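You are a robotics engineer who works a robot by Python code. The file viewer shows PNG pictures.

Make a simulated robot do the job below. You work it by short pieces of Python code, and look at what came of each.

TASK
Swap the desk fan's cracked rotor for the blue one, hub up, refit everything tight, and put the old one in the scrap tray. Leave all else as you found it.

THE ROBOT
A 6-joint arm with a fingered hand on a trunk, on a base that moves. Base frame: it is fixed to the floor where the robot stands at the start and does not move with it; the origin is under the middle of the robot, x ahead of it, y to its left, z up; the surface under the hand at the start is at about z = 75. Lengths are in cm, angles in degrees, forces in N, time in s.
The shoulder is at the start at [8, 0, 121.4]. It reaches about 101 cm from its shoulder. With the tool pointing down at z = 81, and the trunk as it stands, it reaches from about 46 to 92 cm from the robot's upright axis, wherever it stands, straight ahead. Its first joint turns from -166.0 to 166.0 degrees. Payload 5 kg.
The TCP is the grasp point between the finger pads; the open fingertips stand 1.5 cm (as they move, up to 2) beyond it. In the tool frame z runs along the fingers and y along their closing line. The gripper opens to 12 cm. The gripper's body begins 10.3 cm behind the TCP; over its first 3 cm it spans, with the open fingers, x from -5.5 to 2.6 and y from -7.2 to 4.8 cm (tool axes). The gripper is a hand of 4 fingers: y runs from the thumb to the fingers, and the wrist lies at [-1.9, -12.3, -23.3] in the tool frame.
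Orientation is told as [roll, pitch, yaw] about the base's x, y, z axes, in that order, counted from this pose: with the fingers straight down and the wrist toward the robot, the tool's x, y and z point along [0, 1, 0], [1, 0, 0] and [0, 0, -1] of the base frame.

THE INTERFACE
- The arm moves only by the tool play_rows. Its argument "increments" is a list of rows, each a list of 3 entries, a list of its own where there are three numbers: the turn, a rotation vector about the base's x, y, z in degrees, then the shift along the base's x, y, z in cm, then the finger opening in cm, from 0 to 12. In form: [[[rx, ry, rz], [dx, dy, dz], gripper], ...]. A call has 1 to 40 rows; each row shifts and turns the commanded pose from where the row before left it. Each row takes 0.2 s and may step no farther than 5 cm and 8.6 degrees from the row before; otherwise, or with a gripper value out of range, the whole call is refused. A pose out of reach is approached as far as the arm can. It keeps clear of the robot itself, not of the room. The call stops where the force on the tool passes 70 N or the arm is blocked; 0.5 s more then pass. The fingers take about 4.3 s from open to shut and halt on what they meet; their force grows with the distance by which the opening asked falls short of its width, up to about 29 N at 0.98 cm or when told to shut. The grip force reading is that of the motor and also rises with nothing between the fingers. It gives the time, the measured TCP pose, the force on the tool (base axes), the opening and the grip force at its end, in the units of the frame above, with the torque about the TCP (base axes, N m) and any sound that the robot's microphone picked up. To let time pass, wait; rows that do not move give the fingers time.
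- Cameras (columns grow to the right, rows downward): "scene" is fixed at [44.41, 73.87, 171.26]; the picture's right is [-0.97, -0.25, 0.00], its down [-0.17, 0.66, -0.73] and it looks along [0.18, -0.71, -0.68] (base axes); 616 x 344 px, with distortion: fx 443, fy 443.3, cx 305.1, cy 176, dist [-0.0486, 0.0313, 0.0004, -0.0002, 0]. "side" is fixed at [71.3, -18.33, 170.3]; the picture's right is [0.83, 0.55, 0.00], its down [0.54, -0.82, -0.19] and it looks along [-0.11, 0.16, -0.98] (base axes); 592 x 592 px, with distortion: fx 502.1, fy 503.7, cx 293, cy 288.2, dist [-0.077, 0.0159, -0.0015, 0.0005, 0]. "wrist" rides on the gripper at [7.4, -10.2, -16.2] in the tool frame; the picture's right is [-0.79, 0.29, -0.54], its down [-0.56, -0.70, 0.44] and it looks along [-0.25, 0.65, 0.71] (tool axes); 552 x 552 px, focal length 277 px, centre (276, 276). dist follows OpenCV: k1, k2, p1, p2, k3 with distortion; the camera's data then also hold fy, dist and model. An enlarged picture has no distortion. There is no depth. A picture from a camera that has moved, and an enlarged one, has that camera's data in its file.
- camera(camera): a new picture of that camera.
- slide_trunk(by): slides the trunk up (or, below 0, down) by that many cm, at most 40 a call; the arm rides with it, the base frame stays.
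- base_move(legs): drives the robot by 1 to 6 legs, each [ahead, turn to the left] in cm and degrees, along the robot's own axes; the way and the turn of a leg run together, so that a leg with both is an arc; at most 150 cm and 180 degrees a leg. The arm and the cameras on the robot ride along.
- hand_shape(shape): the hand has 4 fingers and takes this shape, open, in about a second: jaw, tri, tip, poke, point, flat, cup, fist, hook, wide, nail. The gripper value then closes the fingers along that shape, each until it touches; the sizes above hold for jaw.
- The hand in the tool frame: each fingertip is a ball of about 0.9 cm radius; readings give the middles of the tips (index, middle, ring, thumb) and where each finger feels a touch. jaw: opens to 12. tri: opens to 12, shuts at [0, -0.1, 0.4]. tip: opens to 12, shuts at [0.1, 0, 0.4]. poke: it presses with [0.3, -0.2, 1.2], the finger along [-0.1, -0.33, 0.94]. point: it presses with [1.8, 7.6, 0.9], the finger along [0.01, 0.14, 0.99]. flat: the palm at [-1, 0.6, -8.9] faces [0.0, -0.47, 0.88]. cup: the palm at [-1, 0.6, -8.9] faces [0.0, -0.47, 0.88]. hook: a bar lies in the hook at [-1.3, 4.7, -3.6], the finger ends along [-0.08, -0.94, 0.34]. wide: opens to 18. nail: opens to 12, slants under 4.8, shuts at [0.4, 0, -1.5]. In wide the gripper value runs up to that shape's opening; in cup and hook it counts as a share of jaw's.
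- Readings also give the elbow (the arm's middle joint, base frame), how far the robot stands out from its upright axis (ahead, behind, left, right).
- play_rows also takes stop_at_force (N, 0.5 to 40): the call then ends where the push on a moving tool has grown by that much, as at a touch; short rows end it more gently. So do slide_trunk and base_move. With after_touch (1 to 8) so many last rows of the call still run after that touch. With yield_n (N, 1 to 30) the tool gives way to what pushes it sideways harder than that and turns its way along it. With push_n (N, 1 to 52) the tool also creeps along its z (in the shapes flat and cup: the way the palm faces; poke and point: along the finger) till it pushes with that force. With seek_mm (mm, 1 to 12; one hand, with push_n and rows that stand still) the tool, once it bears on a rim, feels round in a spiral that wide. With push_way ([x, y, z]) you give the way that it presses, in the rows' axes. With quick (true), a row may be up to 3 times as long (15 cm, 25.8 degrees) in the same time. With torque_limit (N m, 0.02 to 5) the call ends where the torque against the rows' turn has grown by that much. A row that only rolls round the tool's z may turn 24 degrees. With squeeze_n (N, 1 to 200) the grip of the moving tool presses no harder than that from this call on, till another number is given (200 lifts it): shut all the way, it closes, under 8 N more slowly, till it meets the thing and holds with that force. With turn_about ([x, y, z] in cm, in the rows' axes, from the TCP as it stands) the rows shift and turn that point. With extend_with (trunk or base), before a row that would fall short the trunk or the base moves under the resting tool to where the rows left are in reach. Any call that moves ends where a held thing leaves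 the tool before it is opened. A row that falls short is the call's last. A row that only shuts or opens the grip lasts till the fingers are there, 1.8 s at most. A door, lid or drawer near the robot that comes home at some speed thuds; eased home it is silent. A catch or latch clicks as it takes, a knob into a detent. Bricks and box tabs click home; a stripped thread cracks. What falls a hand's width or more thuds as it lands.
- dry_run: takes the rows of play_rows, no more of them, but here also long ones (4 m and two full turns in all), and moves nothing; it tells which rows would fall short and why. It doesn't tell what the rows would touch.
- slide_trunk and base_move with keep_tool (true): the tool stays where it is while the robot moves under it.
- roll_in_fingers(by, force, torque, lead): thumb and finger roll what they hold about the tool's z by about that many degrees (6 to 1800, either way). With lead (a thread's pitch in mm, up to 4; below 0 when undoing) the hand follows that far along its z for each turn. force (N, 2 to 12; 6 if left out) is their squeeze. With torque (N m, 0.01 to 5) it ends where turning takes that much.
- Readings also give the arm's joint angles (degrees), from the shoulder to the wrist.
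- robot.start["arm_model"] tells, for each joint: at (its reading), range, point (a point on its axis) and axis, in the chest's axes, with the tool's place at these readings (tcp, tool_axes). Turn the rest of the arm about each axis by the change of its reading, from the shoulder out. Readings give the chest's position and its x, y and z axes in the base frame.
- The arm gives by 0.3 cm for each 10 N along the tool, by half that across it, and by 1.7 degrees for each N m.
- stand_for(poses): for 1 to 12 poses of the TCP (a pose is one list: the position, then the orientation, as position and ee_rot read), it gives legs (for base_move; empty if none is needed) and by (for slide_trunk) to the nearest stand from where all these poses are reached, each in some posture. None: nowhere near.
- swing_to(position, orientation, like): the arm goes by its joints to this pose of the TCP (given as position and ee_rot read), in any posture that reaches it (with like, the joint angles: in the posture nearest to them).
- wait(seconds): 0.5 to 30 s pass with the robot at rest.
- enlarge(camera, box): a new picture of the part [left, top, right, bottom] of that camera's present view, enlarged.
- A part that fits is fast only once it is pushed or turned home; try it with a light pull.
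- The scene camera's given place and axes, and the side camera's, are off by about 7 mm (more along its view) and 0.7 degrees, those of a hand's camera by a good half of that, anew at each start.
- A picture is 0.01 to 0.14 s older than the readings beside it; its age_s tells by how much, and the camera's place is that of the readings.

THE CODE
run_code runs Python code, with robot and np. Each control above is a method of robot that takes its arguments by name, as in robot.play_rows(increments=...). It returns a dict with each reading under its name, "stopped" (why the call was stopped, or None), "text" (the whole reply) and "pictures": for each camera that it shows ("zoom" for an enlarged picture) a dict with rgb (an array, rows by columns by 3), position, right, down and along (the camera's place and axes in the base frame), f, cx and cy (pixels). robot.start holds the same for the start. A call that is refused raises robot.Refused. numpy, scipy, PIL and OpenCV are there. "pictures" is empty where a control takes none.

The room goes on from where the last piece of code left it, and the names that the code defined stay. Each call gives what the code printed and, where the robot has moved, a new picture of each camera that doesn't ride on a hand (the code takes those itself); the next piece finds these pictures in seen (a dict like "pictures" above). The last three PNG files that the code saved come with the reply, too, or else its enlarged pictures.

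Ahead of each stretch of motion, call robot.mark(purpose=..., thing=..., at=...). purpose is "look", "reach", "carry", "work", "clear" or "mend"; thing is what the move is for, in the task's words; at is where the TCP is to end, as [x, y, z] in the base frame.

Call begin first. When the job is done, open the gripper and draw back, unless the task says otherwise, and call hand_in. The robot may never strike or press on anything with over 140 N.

Request:
begin()

```text
The code runs in /workdir/runs/start0.
t: 0.0
position: [65.39, 28.84, 99.67]
ee_rot: [0.0, 0.0, 0.0]
ft_force: [0.0, -0.9, -0.1]
wrist_torque: [0.0, 0.01, -0.01]
width: 11.97
grasp_force: 0.1
shape: jaw
fingertips: [[0.78, 6.84, 0.41], [-1.46, 6.82, 0.57], [-3.5, 6.89, -0.03], [-0.1, -6.93, 0.15]]
joint angles: [-30.8, 45.7, 0.0, 103.7, -19.9, -115.1, 16.8]
elbow: [35.31, 16.23, 95.87]
trunk travel left (down, up): [-49.3, 34.7]
robot x, y, heading: [-0.03, 0.14, -0.1]
stands out: [74.6, 29.6, 37.9, 33.8]
chest position: [-0.01, 0.05, 121.4]
chest axes: [[1.0, 0.0, -0.0001], [0.0, 1.0, -0.0001], [0.0001, 0.0001, 1.0]]
at 0 s; pictures: scene, side
```

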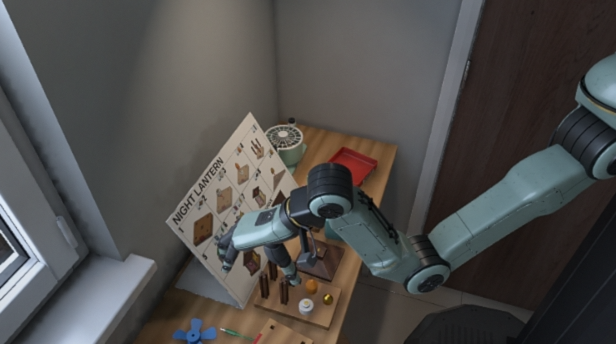

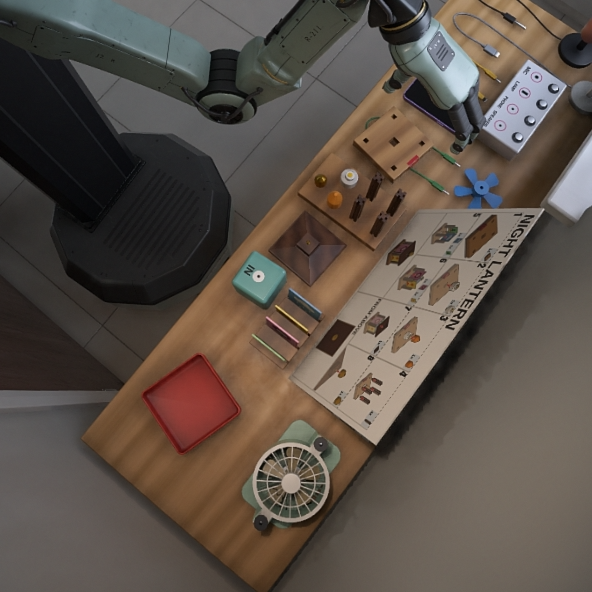

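```python
from PIL import Image
print(robot.start.keys())
print(robot.start['arm_model'])
def save(p,name):
    Image.fromarray(p['rgb']).save(name)
r=robot.enlarge(camera='side',box=[230,410,350,540]); z1=r['pictures']['zoom']; save(z1,'a.png')
print({k:v for k,v in z1.items() if k!='rgb'}, z1['rgb'].shape)
r=robot.enlarge(camera='side',box=[430,140,530,240]); z2=r['pictures']['zoom']; save(z2,'b.png')
r=robot.enlarge(camera='scene',box=[240,105,340,180]); z3=r['pictures']['zoom']; save(z3,'c.png')
print(r['text'])
```

```text
dict_keys(['stopped', 'text', 't', 'position', 'ee_rot', 'ft_force', 'wrist_torque', 'width', 'grasp_force', 'shape', 'fingertips', 'joint angles', 'elbow', 'trunk travel left (down, up)', 'robot x, y, heading', 'stands out', 'chest position', 'chest axes', 'pictures', 'arm_model'])
{'at': [-30.79, 45.69, 0.0, 103.66, -19.86, -115.06, 16.76], 'range': [[-164.0, 164.0], [-66.0, 124.0], [0.0, 0.0], [2.0, 147.0], [-164.0, 164.0], [-115.0, 115.0], [-172.0, 172.0]], 'point': [[7.99, -0.01, 10.51], [7.99, -0.01, 0.01], [15.5, 4.46, -8.52], [35.34, 16.29, -25.66], [42.96, 20.83, -18.27], [53.08, 26.86, 1.61], [57.3, 26.86, -3.98]], 'axis': [[0.0001, 0.0001, -1.0], [0.5119, -0.859, 0.0], [0.0, 0.0, 0.0], [0.5119, -0.859, 0.0], [0.4379, 0.2609, 0.8604], [0.2303, -0.9576, 0.1731], [0.6018, 0.0003, -0.7986]], 'slides': [False, False, False, False, False, False, False], 'tcp': [65.38, 28.81, -21.69], 'tool_axes': [[-0.0001, 1.0, 0.0004], [1.0, 0.0001, 0.0], [0.0, 0.0004, -1.0]]}
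{'position': array([ 71.3 , -18.33, 170.3 ]), 'right': array([0.833 , 0.5533, 0.    ]), 'down': array([ 0.543 , -0.8174, -0.1923]), 'along': array([-0.1064,  0.1602, -0.9813]), 'f': 2206.4, 'cx': 309.8, 'cy': -536.8, 'age_s': 0.029} (592, 592, 3)
4.61 times; it has an f, cx and cy of its own
at 0 s; pictures: a.png, b.png, c.png
```

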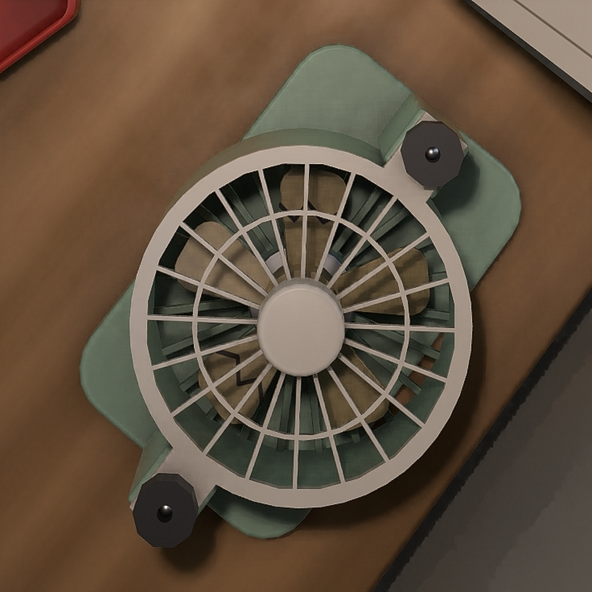

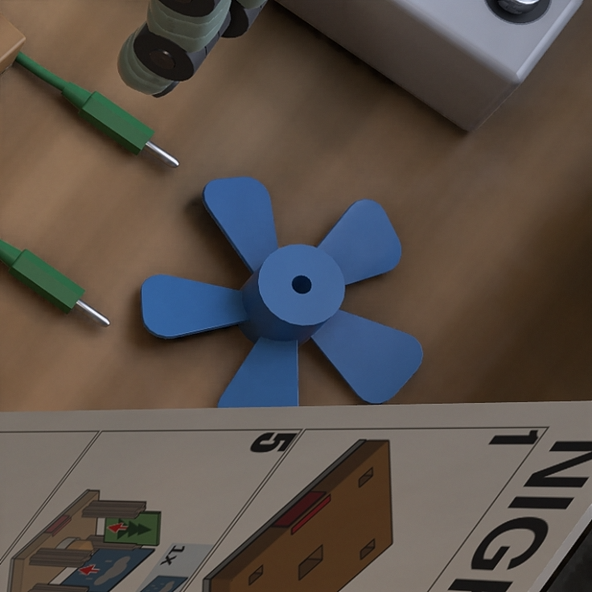

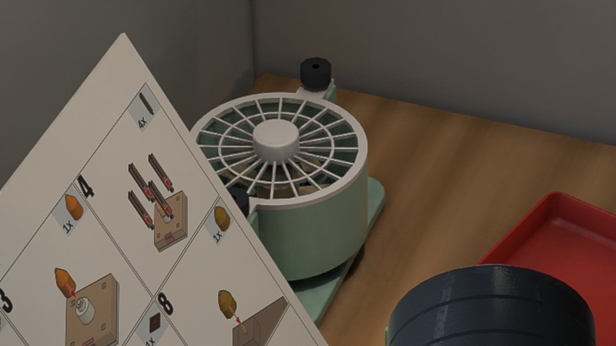

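```python
import cv2
P0=robot.start['pictures']
for k,p in P0.items(): print(k,{a:b for a,b in p.items() if a!='rgb'})
def ray(p,u,v):
    if 'dist' in p and p['dist'] is not None:
        K=np.array([[p['f'],0,p['cx']],[0,p.get('fy',p['f']),p['cy']],[0,0,1.]])
        x,y=cv2.undistortPoints(np.array([[[u,v]]],float),K,np.array(p['dist'],float))[0,0]
    else:
        x=(u-p['cx'])/p['f']; y=(v-p['cy'])/p.get('fy',p['f'])
    d=x*np.array(p['right'])+y*np.array(p['down'])+np.array(p['along'])
    return np.array(p['position'],float),d/np.linalg.norm(d)
def onz(p,u,v,z):
    o,d=ray(p,u,v); return o+d*(z-o[2])/d[2]
def tri(*obs):
    A=np.zeros((3,3));b=np.zeros(3);R=[]
    for p,u,v in obs:
        o,d=ray(p,u,v);M=np.eye(3)-np.outer(d,d);A+=M;b+=M@o;R.append((o,M))
    X=np.linalg.solve(A,b)
    return X,[round(float(np.linalg.norm(M@(X-o))),2) for o,M in R]
def proj(p,X):
    X=np.array(X,float)-np.array(p['position'])
    c=np.array([X@np.array(p['right']),X@np.array(p['down']),X@np.array(p['along'])])
    if 'dist' in p and p['dist'] is not None:
        K=np.array([[p['f'],0,p['cx']],[0,p.get('fy',p['f']),p['cy']],[0,0,1.]])
        return cv2.projectPoints(c.reshape(1,3),np.zeros(3),np.zeros(3),K,np.array(p['dist'],float))[0].ravel()
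    return np.array([p['cx']+p['f']*c[0]/c[2],p['cy']+p.get('fy',p['f'])*c[1]/c[2]])
np.set_printoptions(precision=2,suppress=True)
print('nut far',tri((z1,165,512),(z3,316,65)))
print('knob',tri((z1,301,329),(z3,275,132)))
print('nut near',tri((z1,433,153),(z3,234,190)))
r=robot.enlarge(camera='scene',box=[160,300,240,344]); z4=r['pictures']['zoom']; save(z4,'a.png')
r=robot.enlarge(camera='scene',box=[255,110,315,170]); z5=r['pictures']['zoom']; save(z5,'b.png')
r=robot.camera(camera='wrist'); w=r['pictures']['wrist']; save(w,'c.png')
```

```text
scene {'position': array([ 44.41,  73.87, 171.26]), 'right': array([-0.9679, -0.2513,  0.    ]), 'down': array([-0.1706,  0.6574, -0.734 ]), 'along': array([ 0.1844, -0.7105, -0.6791]), 'f': 443.0, 'cx': 305.1, 'cy': 176.0, 'fy': 443.3, 'dist': array([-0.0486,  0.0313,  0.0004, -0.0002,  0.    ]), 'model': 'radial', 'age_s': 0.055}
wrist {'position': array([ 55.42,  36.18, 115.94]), 'right': array([ 0.2877, -0.7893,  0.5424]), 'down': array([-0.6998, -0.5599, -0.4436]), 'along': array([ 0.6537, -0.2519, -0.7135]), 'f': 277.3, 'cx': 276.0, 'cy': 276.0, 'age_s': 0.049}
side {'position': array([ 71.3 , -18.33, 170.3 ]), 'right': array([0.833 , 0.5533, 0.    ]), 'down': array([ 0.543 , -0.8174, -0.1923]), 'along': array([-0.1064,  0.1602, -0.9813]), 'f': 502.1, 'cx': 293.0, 'cy': 288.2, 'fy': 503.7, 'dist': array([-0.077 ,  0.0159, -0.0015,  0.0005,  0.    ]), 'model': 'radial', 'age_s': 0.029}
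nut far (array([ 78.47, -38.84,  87.53]), [0.33, 0.33])
knob (array([ 79.16, -31.21,  87.15]), [0.29, 0.29])
nut near (array([ 79.65, -23.51,  88.05]), [0.34, 0.34])
at 0 s; pictures: a.png, b.png, c.png
```

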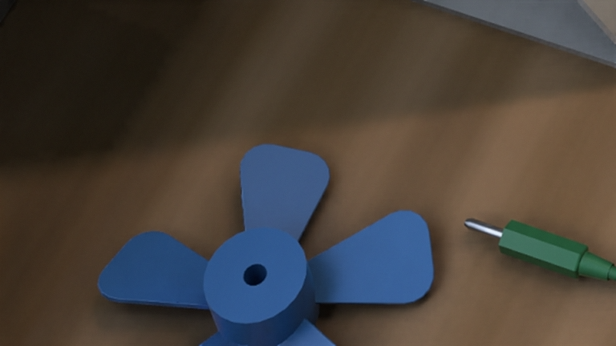

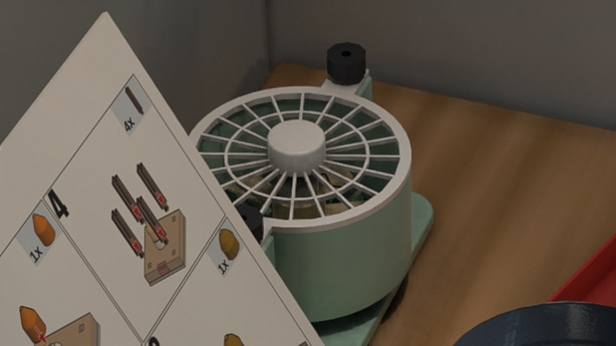

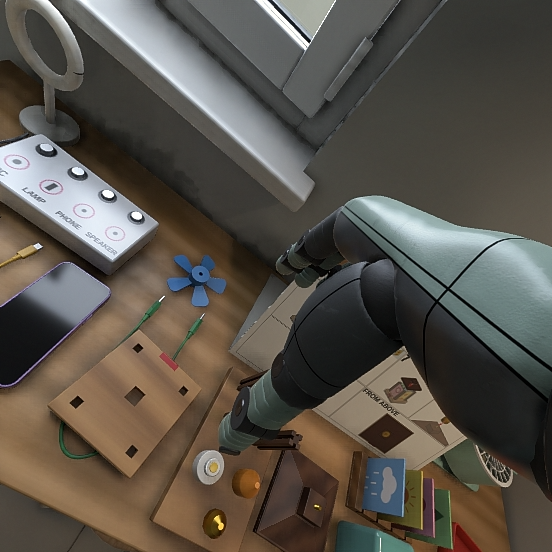

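```python
S=P0['side'];C=P0['scene']
r=robot.enlarge(camera='wrist',box=[155,235,245,325]); z6=r['pictures']['zoom']; save(z6,'a.png')
print('blue hub top',tri((z2,301,284),(z4,255,274)))
print('blue hub top',tri((z2,301,284),(z4,255,274),(w,201,273)))
print('poster top right(-y)',tri((S,376,444),(C,251,112)))
print('poster top left(+y)',tri((S,545,209),(C,166,222)))
print('poster bottom (+y)',tri((S,418,209),(C,243,309)))
print('poster bottom (-y)',onz(S,291,377,75.5))
for n,(u,v) in dict(t1=(82,438),t2=(262,592),t3=(380,447),t4=(300,182),t5=(272,590)).items(): print(n,onz(S,u,v,75))
print('table corner',tri((S,82,438),(C,397,145)))
for uv in [(143,395),(200,354),(241,410),(183,453)]: print('tray',onz(S,*uv,77))
print('tray corner',tri((S,143,395),(C,377,162)),tri((S,183,453),(C,343,147)))
for uv in [(340,44),(522,200),(80,370),(275,540)]: print('fanbase',onz(z1,*uv,76))
r=robot.enlarge(camera='side',box=[120,300,400,580]); z7=r['pictures']['zoom']; save(z7,'b.png')
r=robot.enlarge(camera='side',box=[262,450,322,510]); z8=r['pictures']['zoom']; save(z8,'c.png')
```

```text
blue hub top (array([80.89, 33.79, 78.52]), [0.2, 0.2])
blue hub top (array([80.91, 34.16, 78.46]), [0.29, 0.47, 0.6])
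poster top right(-y) (array([ 83.98, -18.64, 102.85]), [0.44, 0.44])
poster top left(+y) (array([ 87.71,  22.57, 102.39]), [0.25, 0.25])
poster bottom (+y) (array([72.81, 23.77, 76.66]), [0.11, 0.11])
poster bottom (-y) [ 70.02 -17.08  75.5 ]
t1 [ 43.9  -48.23  75.  ]
t2 [ 86.73 -51.54  75.  ]
t3 [ 90.73 -18.66  75.  ]
t4 [50.07 16.19 75.  ]
t5 [ 88.02 -50.27  75.  ]
table corner (array([ 44.  , -47.86,  76.61]), [0.36, 0.36])
tray [ 49.26 -34.98  77.  ]
tray [ 53.68 -22.97  77.  ]
tray [ 65.76 -27.08  77.  ]
tray [ 61.37 -39.21  77.  ]
tray corner (array([ 49.32, -34.77,  78.8 ]), [0.36, 0.36]) (array([ 61.21, -38.81,  79.36]), [0.42, 0.42])
fanbase [ 75.68 -22.66  76.  ]
fanbase [ 85.28 -23.7   76.  ]
fanbase [ 73.97 -39.08  76.  ]
fanbase [ 84.06 -40.03  76.  ]
at 0 s; pictures: a.png, b.png, c.png
```

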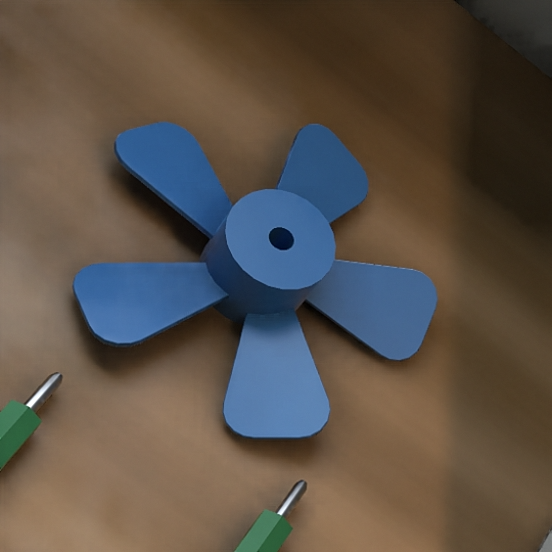

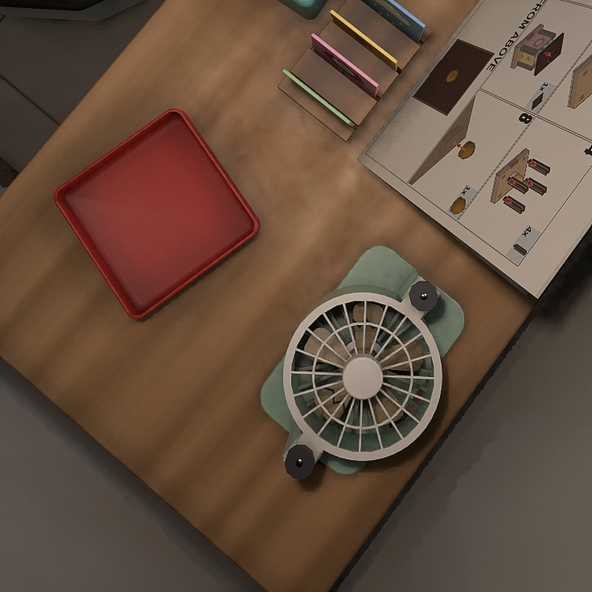

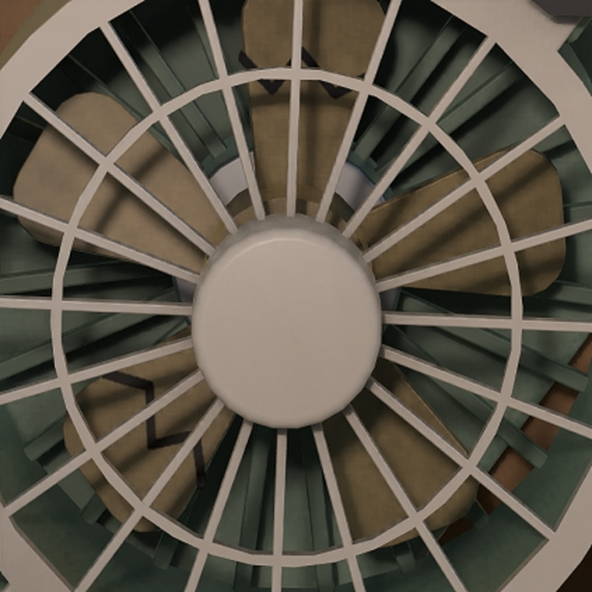

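```python
from scipy.spatial.transform import Rotation as Rot
from scipy.optimize import least_squares
from PIL import ImageDraw
R0=np.array([[0,1,0],[1,0,0],[0,0,-1.]]).T
def Rtool(rpy): return Rot.from_euler('xyz',rpy,degrees=True).as_matrix()@R0
def projN(p,X):
    X=np.array(X,float)-np.array(p['position'])
    c=np.stack([X@np.array(p['right']),X@np.array(p['down']),X@np.array(p['along'])],-1)
    x=c[...,0]/c[...,2];y=c[...,1]/c[...,2]
    if p.get('dist') is not None:
        k1,k2,p1,p2,k3=p['dist'];r2=x*x+y*y;f=1+k1*r2+k2*r2*r2
        x,y=x*f+2*p1*x*y+p2*(r2+2*x*x),y*f+p1*(r2+2*y*y)+2*p2*x*y
    return np.stack([p['cx']+p['f']*x,p['cy']+p.get('fy',p['f'])*y],-1)
def topdown(p,z,x0,x1,y0,y1,s=14,name='a.png',step=5):
    xs=np.arange(x1,x0,-1/s);ys=np.arange(y1,y0,-1/s)
    X,Y=np.meshgrid(xs,ys,indexing='ij')
    uv=projN(p,np.stack([X,Y,np.full_like(X,z)],-1)).astype(np.float32)
    im=Image.fromarray(cv2.remap(p['rgb'],uv[...,0],uv[...,1],cv2.INTER_CUBIC));d=ImageDraw.Draw(im)
    for x in np.arange(np.ceil(x0/step)*step,x1,step): d.line([(0,(x1-x)*s),(im.width,(x1-x)*s)],fill=(0,255,255));d.text((2,(x1-x)*s),'%g'%x)
    for y in np.arange(np.ceil(y0/step)*step,y1,step): d.line([((y1-y)*s,0),((y1-y)*s,im.height)],fill=(0,255,255));d.text(((y1-y)*s+2,2),'%g'%y)
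    im.save(name)
topdown(S,75,38,98,-58,2,name='a.png')
topdown(S,75,40,100,0,60,name='b.png')
for yaw in (0,-15,-25):
    print(yaw,robot.stand_for(poses=[[78.5,-39,86,0,0,yaw],[79.7,-23.5,86,0,0,yaw],[79,-31,81,0,0,yaw],[67,-43,76,0,0,yaw],[57,-31,78,0,0,yaw],[81,34,77,0,0,15]])['text'])
am=robot.start['arm_model']
def fk(q,chest=np.array([0,0,121.4])):
    Rm=np.eye(3);t=np.zeros(3);pts=[]
    for i in range(7):
        a=np.array(am['axis'][i]);p=np.array(am['point'][i]);pts.append(Rm@p+t+chest)
        if np.linalg.norm(a)<.5: continue
        Ri=Rot.from_rotvec(a/np.linalg.norm(a)*np.radians(q[i]-am['at'][i])).as_matrix()
        t=t+Rm@(p-Ri@p);Rm=Rm@Ri
    return Rm@np.array(am['tcp'])+t+chest,Rm@np.array(am['tool_axes']).T,pts
def ik(pos,rpy,chest=np.array([0,0,121.4]),q0=None):
    Rt=Rtool(rpy)
    def f(q):
        p,Rm,_=fk(q,chest);return np.r_[p-pos,30*Rot.from_matrix(Rm@Rt.T).as_rotvec(),q[2]]
    s=least_squares(f,np.array(am['at']) if q0 is None else q0)
    return s.x,np.sqrt(2*s.cost),fk(s.x,chest)[2][3]
for pos,yaw in [([78.5,-39,86],-20),([78.5,-39,86],0),([79.7,-23.5,86],-20),([79,-31,81],-20),([67,-43,76],-20),([68,-25,76],-20),([57,-31,78],-20),([57,-31,90],-20),([81,34,77],15),([68,0,100],0),([68,0,95],0)]:
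    print(pos,yaw,*ik(np.array(pos),[0,0,yaw]))
```

```text
0 legs: [[7.5, 0.0]]
by: -10.0
-15 legs: [[7.5, 0.0]]
by: -10.0
-25 legs: [[7.5, 0.0]]
by: -10.0
[78.5, -39, 86] -20 [ 32.13  55.04  -0.    55.06   7.56 -73.86 -11.86] 5.189524400318584e-09 [ 38.13 -18.93 101.25]
[78.5, -39, 86] 0 [ 35.11  60.29  -0.    44.11  21.12 -73.85 -35.45] 1.7417514699798186e-12 [ 38.49 -21.45 104.59]
[79.7, -23.5, 86] -20 [ 19.54  45.52   0.    74.5   -0.28 -83.03   0.4 ] 1.3121836571186699e-14 [ 37.92 -10.63  95.64]
[79, -31, 81] -20 [ 25.95  46.42   0.    63.87   3.73 -73.47  -5.82] 1.4699934952164425e-12 [ 36.91 -14.08  96.14]
[67, -43, 76] -20 [ 40.96  38.78   0.    69.88  12.94 -73.92 -20.65] 4.7559234243495915e-11 [ 29.53 -18.7   92.09]
[68, -25, 76] -20 [ 25.32  25.76   0.    92.85   3.23 -81.74  -4.72] 3.171646478035274e-11 [27.14 -9.06 86.42]
[57, -31, 78] -20 [ 37.87  19.1   -0.   107.38  10.64 -90.82 -14.29] 8.448974151055931e-12 [ 21.4  -10.43  84.2 ]
[57, -31, 90] -20 [  37.87   29.79    0.    114.41   11.21 -108.23  -10.9 ] 2.8501278976479695e-13 [ 26.61 -14.48  88.  ]
[81, 34, 77] 15 [-25.16  50.63   0.    48.75  -6.84 -62.99  11.27] 1.9539609539182372e-08 [38.7  14.42 98.58]
[68, 0, 100] 0 [   2.32   42.3     0.    113.44    1.59 -118.77   -1.09] 1.2564603078729664e-12 [38.23 -1.23 93.9 ]
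[68, 0, 95] 0 [   2.32   36.36    0.    113.32    1.51 -112.7    -1.27] 3.6847824343821565e-12 [35.22 -1.11 90.92]
at 0 s; pictures: scene, side, a.png, b.png
```

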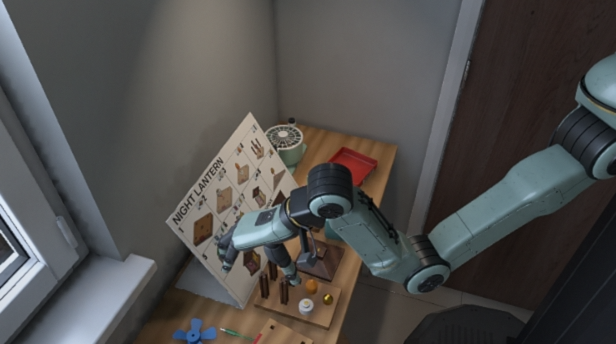

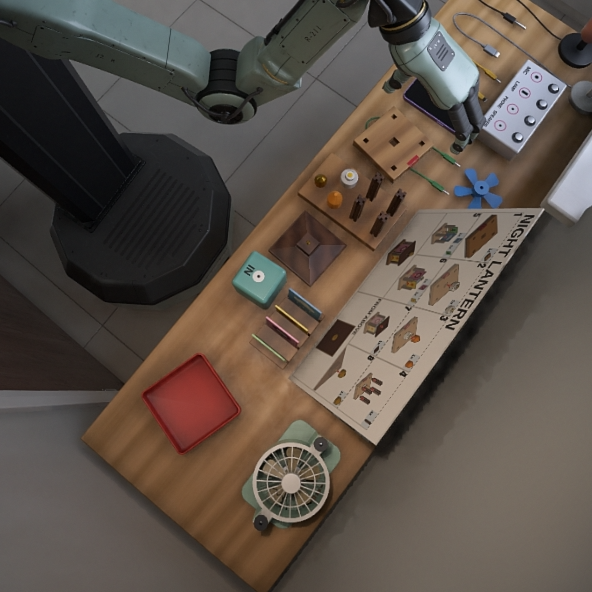

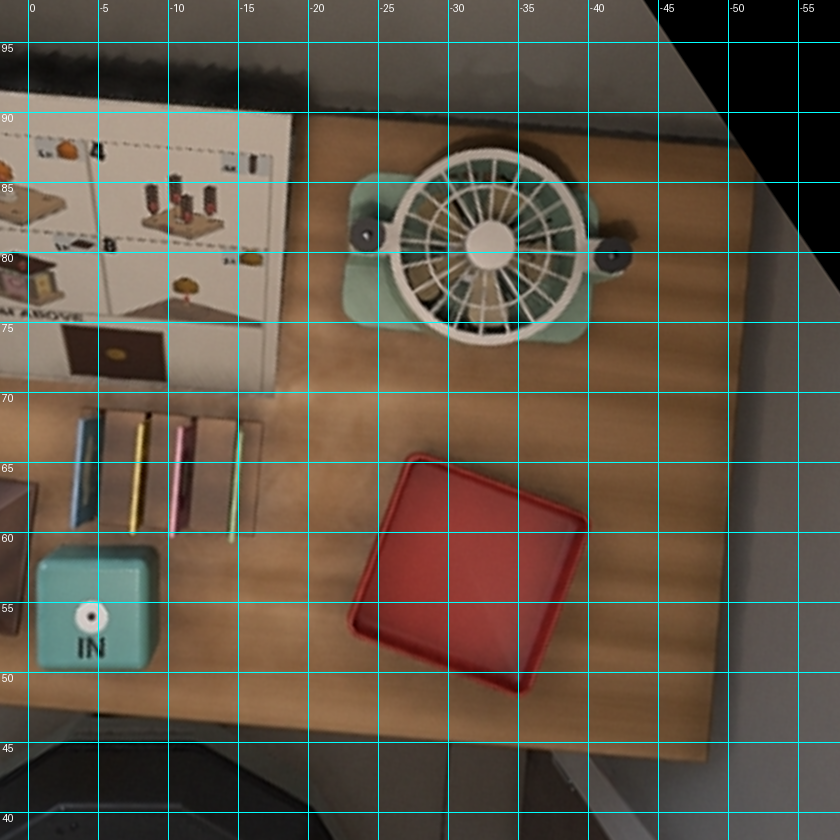

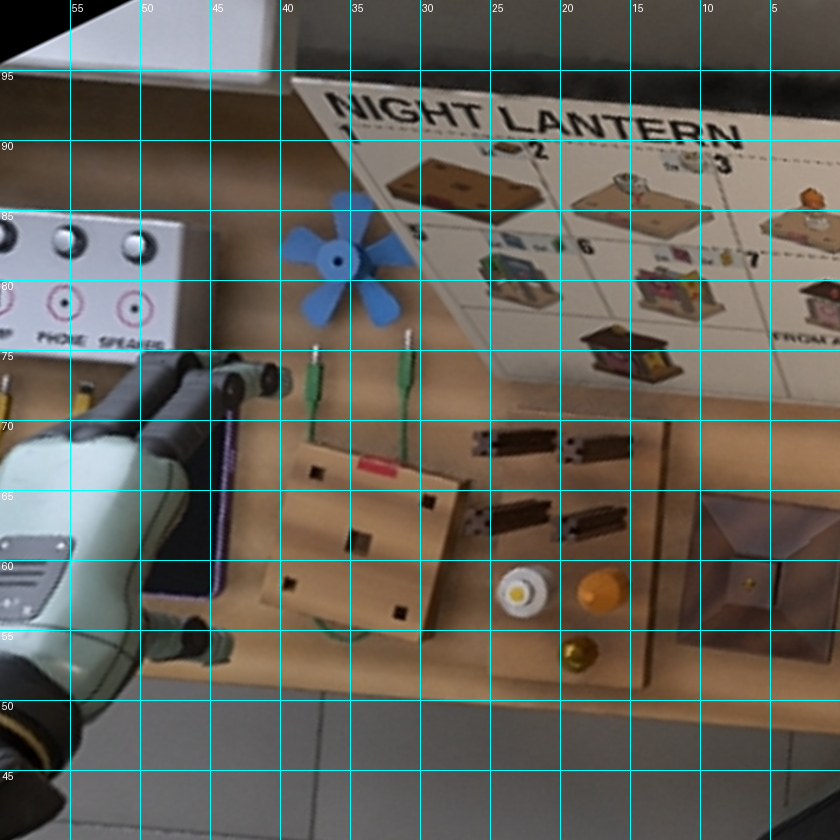

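```python
cur=np.array(robot.start['position']);cy=0
def dry(ps,cur,cy):
    rows=[]
    for p,yaw in ps:
        rows.append([[0,0,float(yaw-cy)],list(map(float,np.array(p)-cur)),5]);cur=np.array(p);cy=yaw
    return robot.dry_run(increments=rows)['text']
print(dry([([70,10,98],-3),([70,-10,97],-10),([70,-25,96],-15),([78.5,-39,93],-20),([78.5,-39,85],-20),([79.7,-23.5,86],-20),([79,-31,80],-20),([67,-43,76],-20),([68,-22,76],-20),([57,-31,78],-20),([68,0,95],0),([81,34,90],15),([81,34,76.5],15)],cur,0))
for p in [[78.5,-39,86,0,0,-20],[79.7,-23.5,86,0,0,-20],[79,-31,80,0,0,-20],[67,-43,76,0,0,-20],[57,-31,78,0,0,-20],[81,34,77,0,0,15],[81,34,77,0,0,25]]:
    print(p,robot.stand_for(poses=[p])['text'])
```

```text
every row is in reach
fingertips at the last pose, as now bent (base frame): [[87.4, 36.5, 76.1], [88.0, 34.4, 76.0], [88.6, 32.3, 76.5], [74.3, 32.2, 76.3]]
[78.5, -39, 86, 0, 0, -20] legs: [[0.0, -45.0], [10.61, 0.0], [0.0, 45.0]]
by: 0.0
[79.7, -23.5, 86, 0, 0, -20] legs: [[7.5, 0.0]]
by: 0.0
[79, -31, 80, 0, 0, -20] legs: [[0.0, -45.0], [10.61, 0.0], [0.0, 45.0]]
by: 0.0
[67, -43, 76, 0, 0, -20] legs: [[0.0, -45.0], [10.61, 0.0], [0.0, 45.0]]
by: 0.0
[57, -31, 78, 0, 0, -20] legs: []
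by: 0.0
[81, 34, 77, 0, 0, 15] legs: [[0.0, 45.0], [10.61, 0.0], [0.0, -45.0]]
by: -10.0
[81, 34, 77, 0, 0, 25] legs: [[0.0, 45.0], [10.61, 0.0], [0.0, -45.0]]
by: -10.0
at 0 s; pictures: scene, side
```

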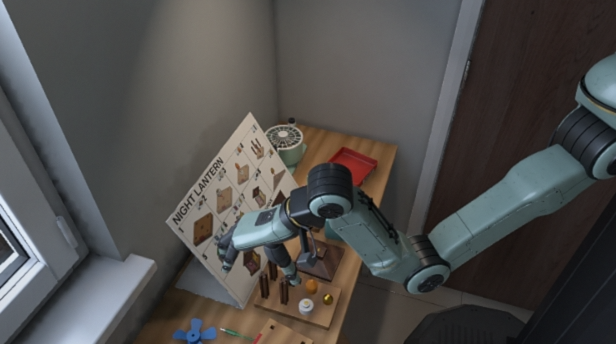

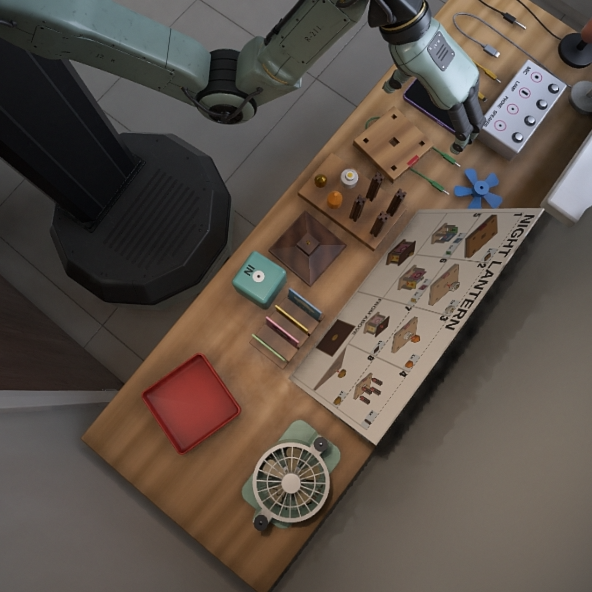

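```python
from scipy.interpolate import PchipInterpolator
last=robot.start; LOG=[]
def show(r):
    global last
    last=r;LOG.append(r)
    keys=['t','position','ee_rot','ft_force','wrist_torque','width','grasp_force','fingertips']
    skip=('joint angles','elbow','robot x','stands out','chest axes','trunk travel')
    print(' | '.join(l for l in r['text'].split('\n') if not l.startswith(skip)))
    return r
def path_rows(wps,g,start=None,v=3.5,w=6.0,g0=None,acc=0.9):
    # wps: list of [x,y,z,yaw]; smooth path, eased ends
    s=np.r_[last['position'],last['ee_rot'][2]] if start is None else np.array(start,float)
    W=np.vstack([s,np.array(wps,float)])
    d=np.maximum(np.linalg.norm(np.diff(W[:,:3],axis=0),axis=1),np.abs(np.diff(W[:,3]))*v/w)
    T=np.r_[0,np.cumsum(np.maximum(d,1e-4))]
    f=PchipInterpolator(T,W);tt=np.linspace(0,T[-1],600);Q=f(tt)
    dl=np.maximum(np.linalg.norm(np.diff(Q[:,:3],axis=0),axis=1),np.abs(np.diff(Q[:,3]))*v/w)
    L=np.r_[0,np.cumsum(dl+1e-9)]
    n=1
    while True:
        i=np.arange(n);sp=np.minimum(v,acc*np.minimum(i+1,n-i))
        if sp.sum()>=L[-1]:break
        n+=1
    sl=np.r_[0,np.cumsum(sp)]/sp.sum()*L[-1]
    P=f(np.interp(sl,L,tt));D=np.diff(P,axis=0)
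    gs=np.full(n,g) if g0 is None else np.linspace(g0,g,n+1)[1:]
    return [[[0,0,float(x[3])],[float(a) for a in x[:3]],float(gg)] for x,gg in zip(D,gs)]
def go(wps,g,v=3.5,start=None,acc=0.9,extra=[],**kw):
    return show(robot.play_rows(increments=path_rows(wps,g,v=v,start=start,acc=acc)+extra,**kw))
def cam(c,name=None):
    p=robot.camera(camera=c)['pictures'][c]
    if name: save(p,name)
    p['tcp']=np.array(last['position']);p['rpy']=np.array(last['ee_rot']);p['cam']=c;p['tips']=np.array(last['fingertips'])
    return p
def zoom(c,X,half,name=None):
    p=robot.camera(camera=c)['pictures'][c];u,v=proj(p,X)
    H,Wd=p['rgb'].shape[:2]
    u=min(max(u,half),Wd-half);v=min(max(v,half),H-half)
    z=robot.enlarge(camera=c,box=[int(u-half),int(v-half),int(u+half),int(v+half)])['pictures']['zoom']
    if name: save(z,name)
    z['tcp']=np.array(last['position']);z['rpy']=np.array(last['ee_rot']);z['cam']=c;z['tips']=np.array(last['fingertips'])
    return z
# pictures for calibration while standing
w0=cam('wrist')
def tipw(i,r=None):
    r=r or last; return np.array(r['position'])+Rtool(r['ee_rot'])@np.array(r['fingertips'][i])
zt0=zoom('wrist',tipw(3),46); zi0=zoom('wrist',tipw(0),46)
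robot.mark(purpose='reach',thing="fan guard's far thumb nut",at=[78.5,-39,86])
show(robot.hand_shape(shape='tip'))
w0b=cam('wrist')
go([[70,10,97.5,-3],[70,-10,96.5,-10],[72,-29,96,-15]],5.0,v=4.5)
w1=cam('wrist','a.png')
w1z=zoom('wrist',[79,-31,86],90,'b.png')
```

```text
t: 0.9 | position: [65.38, 28.84, 99.68] | ee_rot: [0.0, 0.0, 0.0] | ft_force: [-0.3, 0.0, -0.1] | wrist_torque: [-0.01, -0.01, -0.01] | width: 11.59 | grasp_force: 0.1 | shape: tip | fingertips: [[0.06, 6.42, 0.48], [-1.16, -0.42, -4.95], [-3.28, -0.81, -6.36], [-0.11, -7.0, 0.29]] | chest position: [-0.02, 0.05, 121.4]
t: 4.9 | position: [72.01, -29.0, 96.02] | ee_rot: [-0.1, 0.1, -14.8] | ft_force: [1.0, 0.7, 0.7] | wrist_torque: [0.02, 0.02, -0.02] | width: 5.0 | grasp_force: 0.2 | shape: tip | fingertips: [[-0.01, 3.43, 0.49], [-1.15, -0.42, -5.66], [-3.36, -0.77, -6.46], [-0.11, -3.52, 0.36]] | joints allow a turn about the tool's z of: [80.0, -80.0] | chest position: [-0.01, 0.02, 121.4]
at 5 s; pictures: scene, side, a.png, b.png
```

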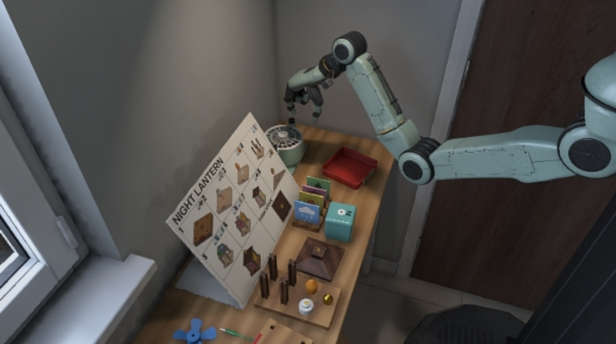

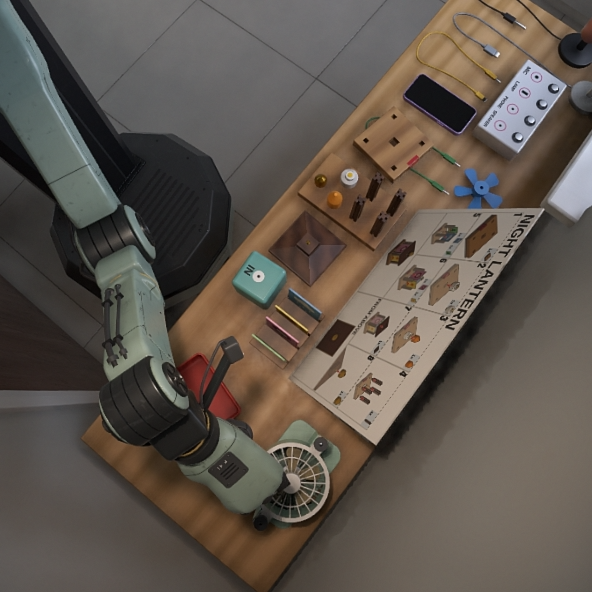

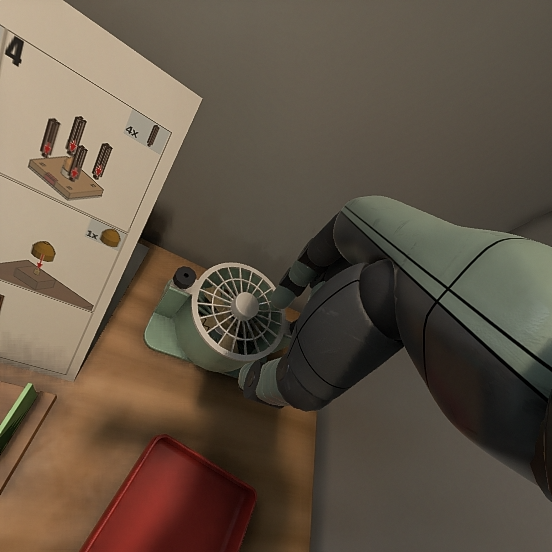

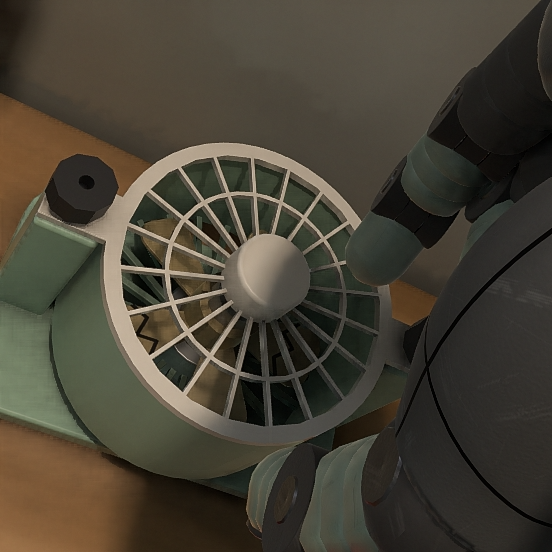

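```python
def sheet(zs,name,cols=2,marks=None):
    ims=[]
    for i,z in enumerate(zs):
        im=Image.fromarray(z['rgb']).copy();d=ImageDraw.Draw(im)
        for X in (marks[i] if marks else []):
            u,v=proj(z,X);d.line([(u-6,v),(u+6,v)],fill='red');d.line([(u,v-6),(u,v+6)],fill='red')
        ims.append(im)
    Wd=max(i.width for i in ims);H=max(i.height for i in ims)
    out=Image.new('RGB',(Wd*min(cols,len(ims)),H*((len(ims)+cols-1)//cols)))
    for i,im in enumerate(ims): out.paste(im,((i%cols)*Wd,(i//cols)*H))
    out.save(name)
def bright(z,name,g=0.6,circ=[],balls=[],s=1):
    im=Image.fromarray((255*(z['rgb']/255.)**g).astype(np.uint8))
    if s!=1: im=im.resize((im.width*s,im.height*s),Image.BICUBIC)
    d=ImageDraw.Draw(im)
    for X,rad in circ:
        a=np.linspace(0,2*np.pi,48);uv=(projN(z,np.array(X)+rad*np.c_[np.cos(a),np.sin(a),0*a])+.5)*s-.5
        d.line([tuple(x) for x in uv],fill='red')
    for X,rad in balls:
        n=np.array(X)-z['position'];n/=np.linalg.norm(n);e1=np.cross(n,[0,0,1.]);e1/=np.linalg.norm(e1);e2=np.cross(n,e1)
        a=np.linspace(0,2*np.pi,48);uv=(projN(z,np.array(X)+rad*(np.outer(np.cos(a),e1)+np.outer(np.sin(a),e2)))+.5)*s-.5
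        d.line([tuple(x) for x in uv],fill='yellow')
    im.save(name)
r1=last
n1=zoom('wrist',[79.6,-23.5,87],46); bright(n1,'a.png')
t1=zoom('wrist',(tipw(0)+tipw(3))/2,70); bright(t1,'b.png',balls=[(tipw(0),.9),(tipw(3),.9)])
u,v=proj(C,last['position'])
c1=robot.enlarge(camera='scene',box=[int(u-52),int(v-29),int(u+52),int(v+29)])['pictures']['zoom'];bright(c1,'c.png',balls=[(tipw(0),.9),(tipw(3),.9)],s=2)
print(tri((z1,433,153),(w1z,86,181)), tri((z1,301,329),(w1z,277,271)),tri((z3,275,132),(w1z,277,271)))
print(tri((S,376,444),(w1,202,99)),tri((C,251,112),(w1,202,99)))
print({k:v for k,v in w1.items() if k!='rgb'})
```

```text
(array([ 80.25, -23.45,  85.69]), [0.12, 0.12]) (array([ 79.66, -31.33,  85.31]), [0.1, 0.1]) (array([ 78.37, -30.13,  87.95]), [0.17, 0.17])
(array([ 84.77, -18.45, 101.  ]), [0.08, 0.08]) (array([ 83.36, -18.63, 102.3 ]), [0.52, 0.52])
{'position': array([ 64.12, -19.15, 112.19]), 'right': array([ 0.08, -0.84,  0.54]), 'down': array([-0.82, -0.36, -0.44]), 'along': array([ 0.56, -0.41, -0.71]), 'f': 277.3, 'cx': 276.0, 'cy': 276.0, 'age_s': 0.034, 'tcp': array([ 72.01, -29.  ,  96.02]), 'rpy': array([ -0.1,   0.1, -14.8]), 'cam': 'wrist', 'tips': array([[-0.01,  3.43,  0.49],
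       [-1.15, -0.42, -5.66],
       [-3.36, -0.77, -6.46],
       [-0.11, -3.52,  0.36]])}
at 5 s; pictures: a.png, b.png, c.png
```

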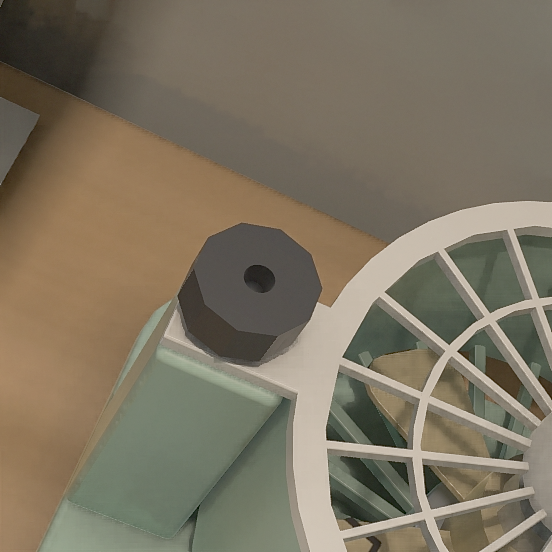

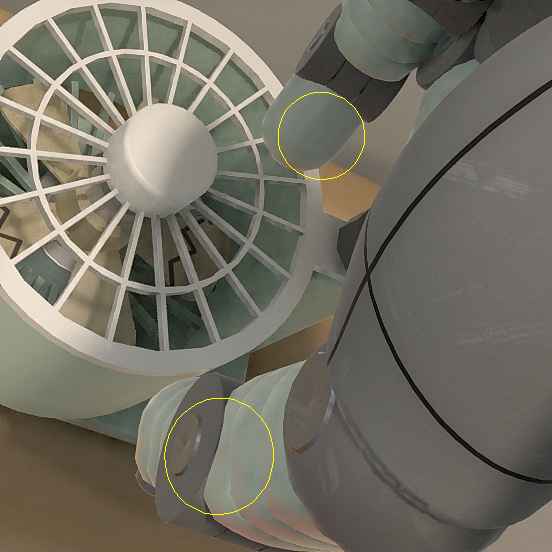

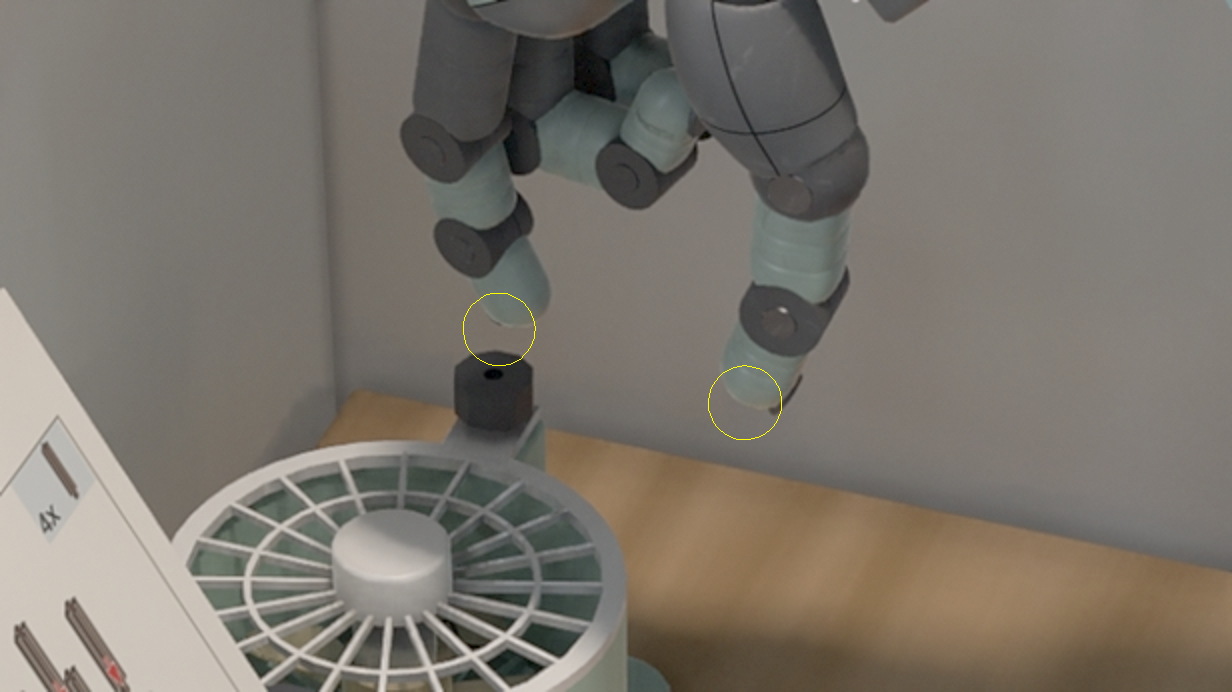

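```python
def zs_(X):
    u,v=proj(C,X);u=min(max(u,52),616-52);v=min(max(v,29),344-29)
    z=robot.enlarge(camera='scene',box=[int(u-52),int(v-29),int(u+52),int(v+29)])['pictures']['zoom'];z['cam']='scene';return z
PC=[84.5,-18.5,101.3]; PB=[70.3,-17,75.5]
pa=[zoom('side',PC,49),zoom('wrist',PC,46),zs_(PC)]
pb=[zoom('side',[66,-15,77],49),zoom('wrist',[69,-16.5,76],46),zs_([66,-15,77])]
sheet(pa,'a.png',cols=3);sheet(pb,'b.png',cols=3)
bright(zi0,'c.png',balls=[(tipw(i,robot.start),.9) for i in range(3)])
```

```text
at 5 s; pictures: a.png, b.png, c.png
```

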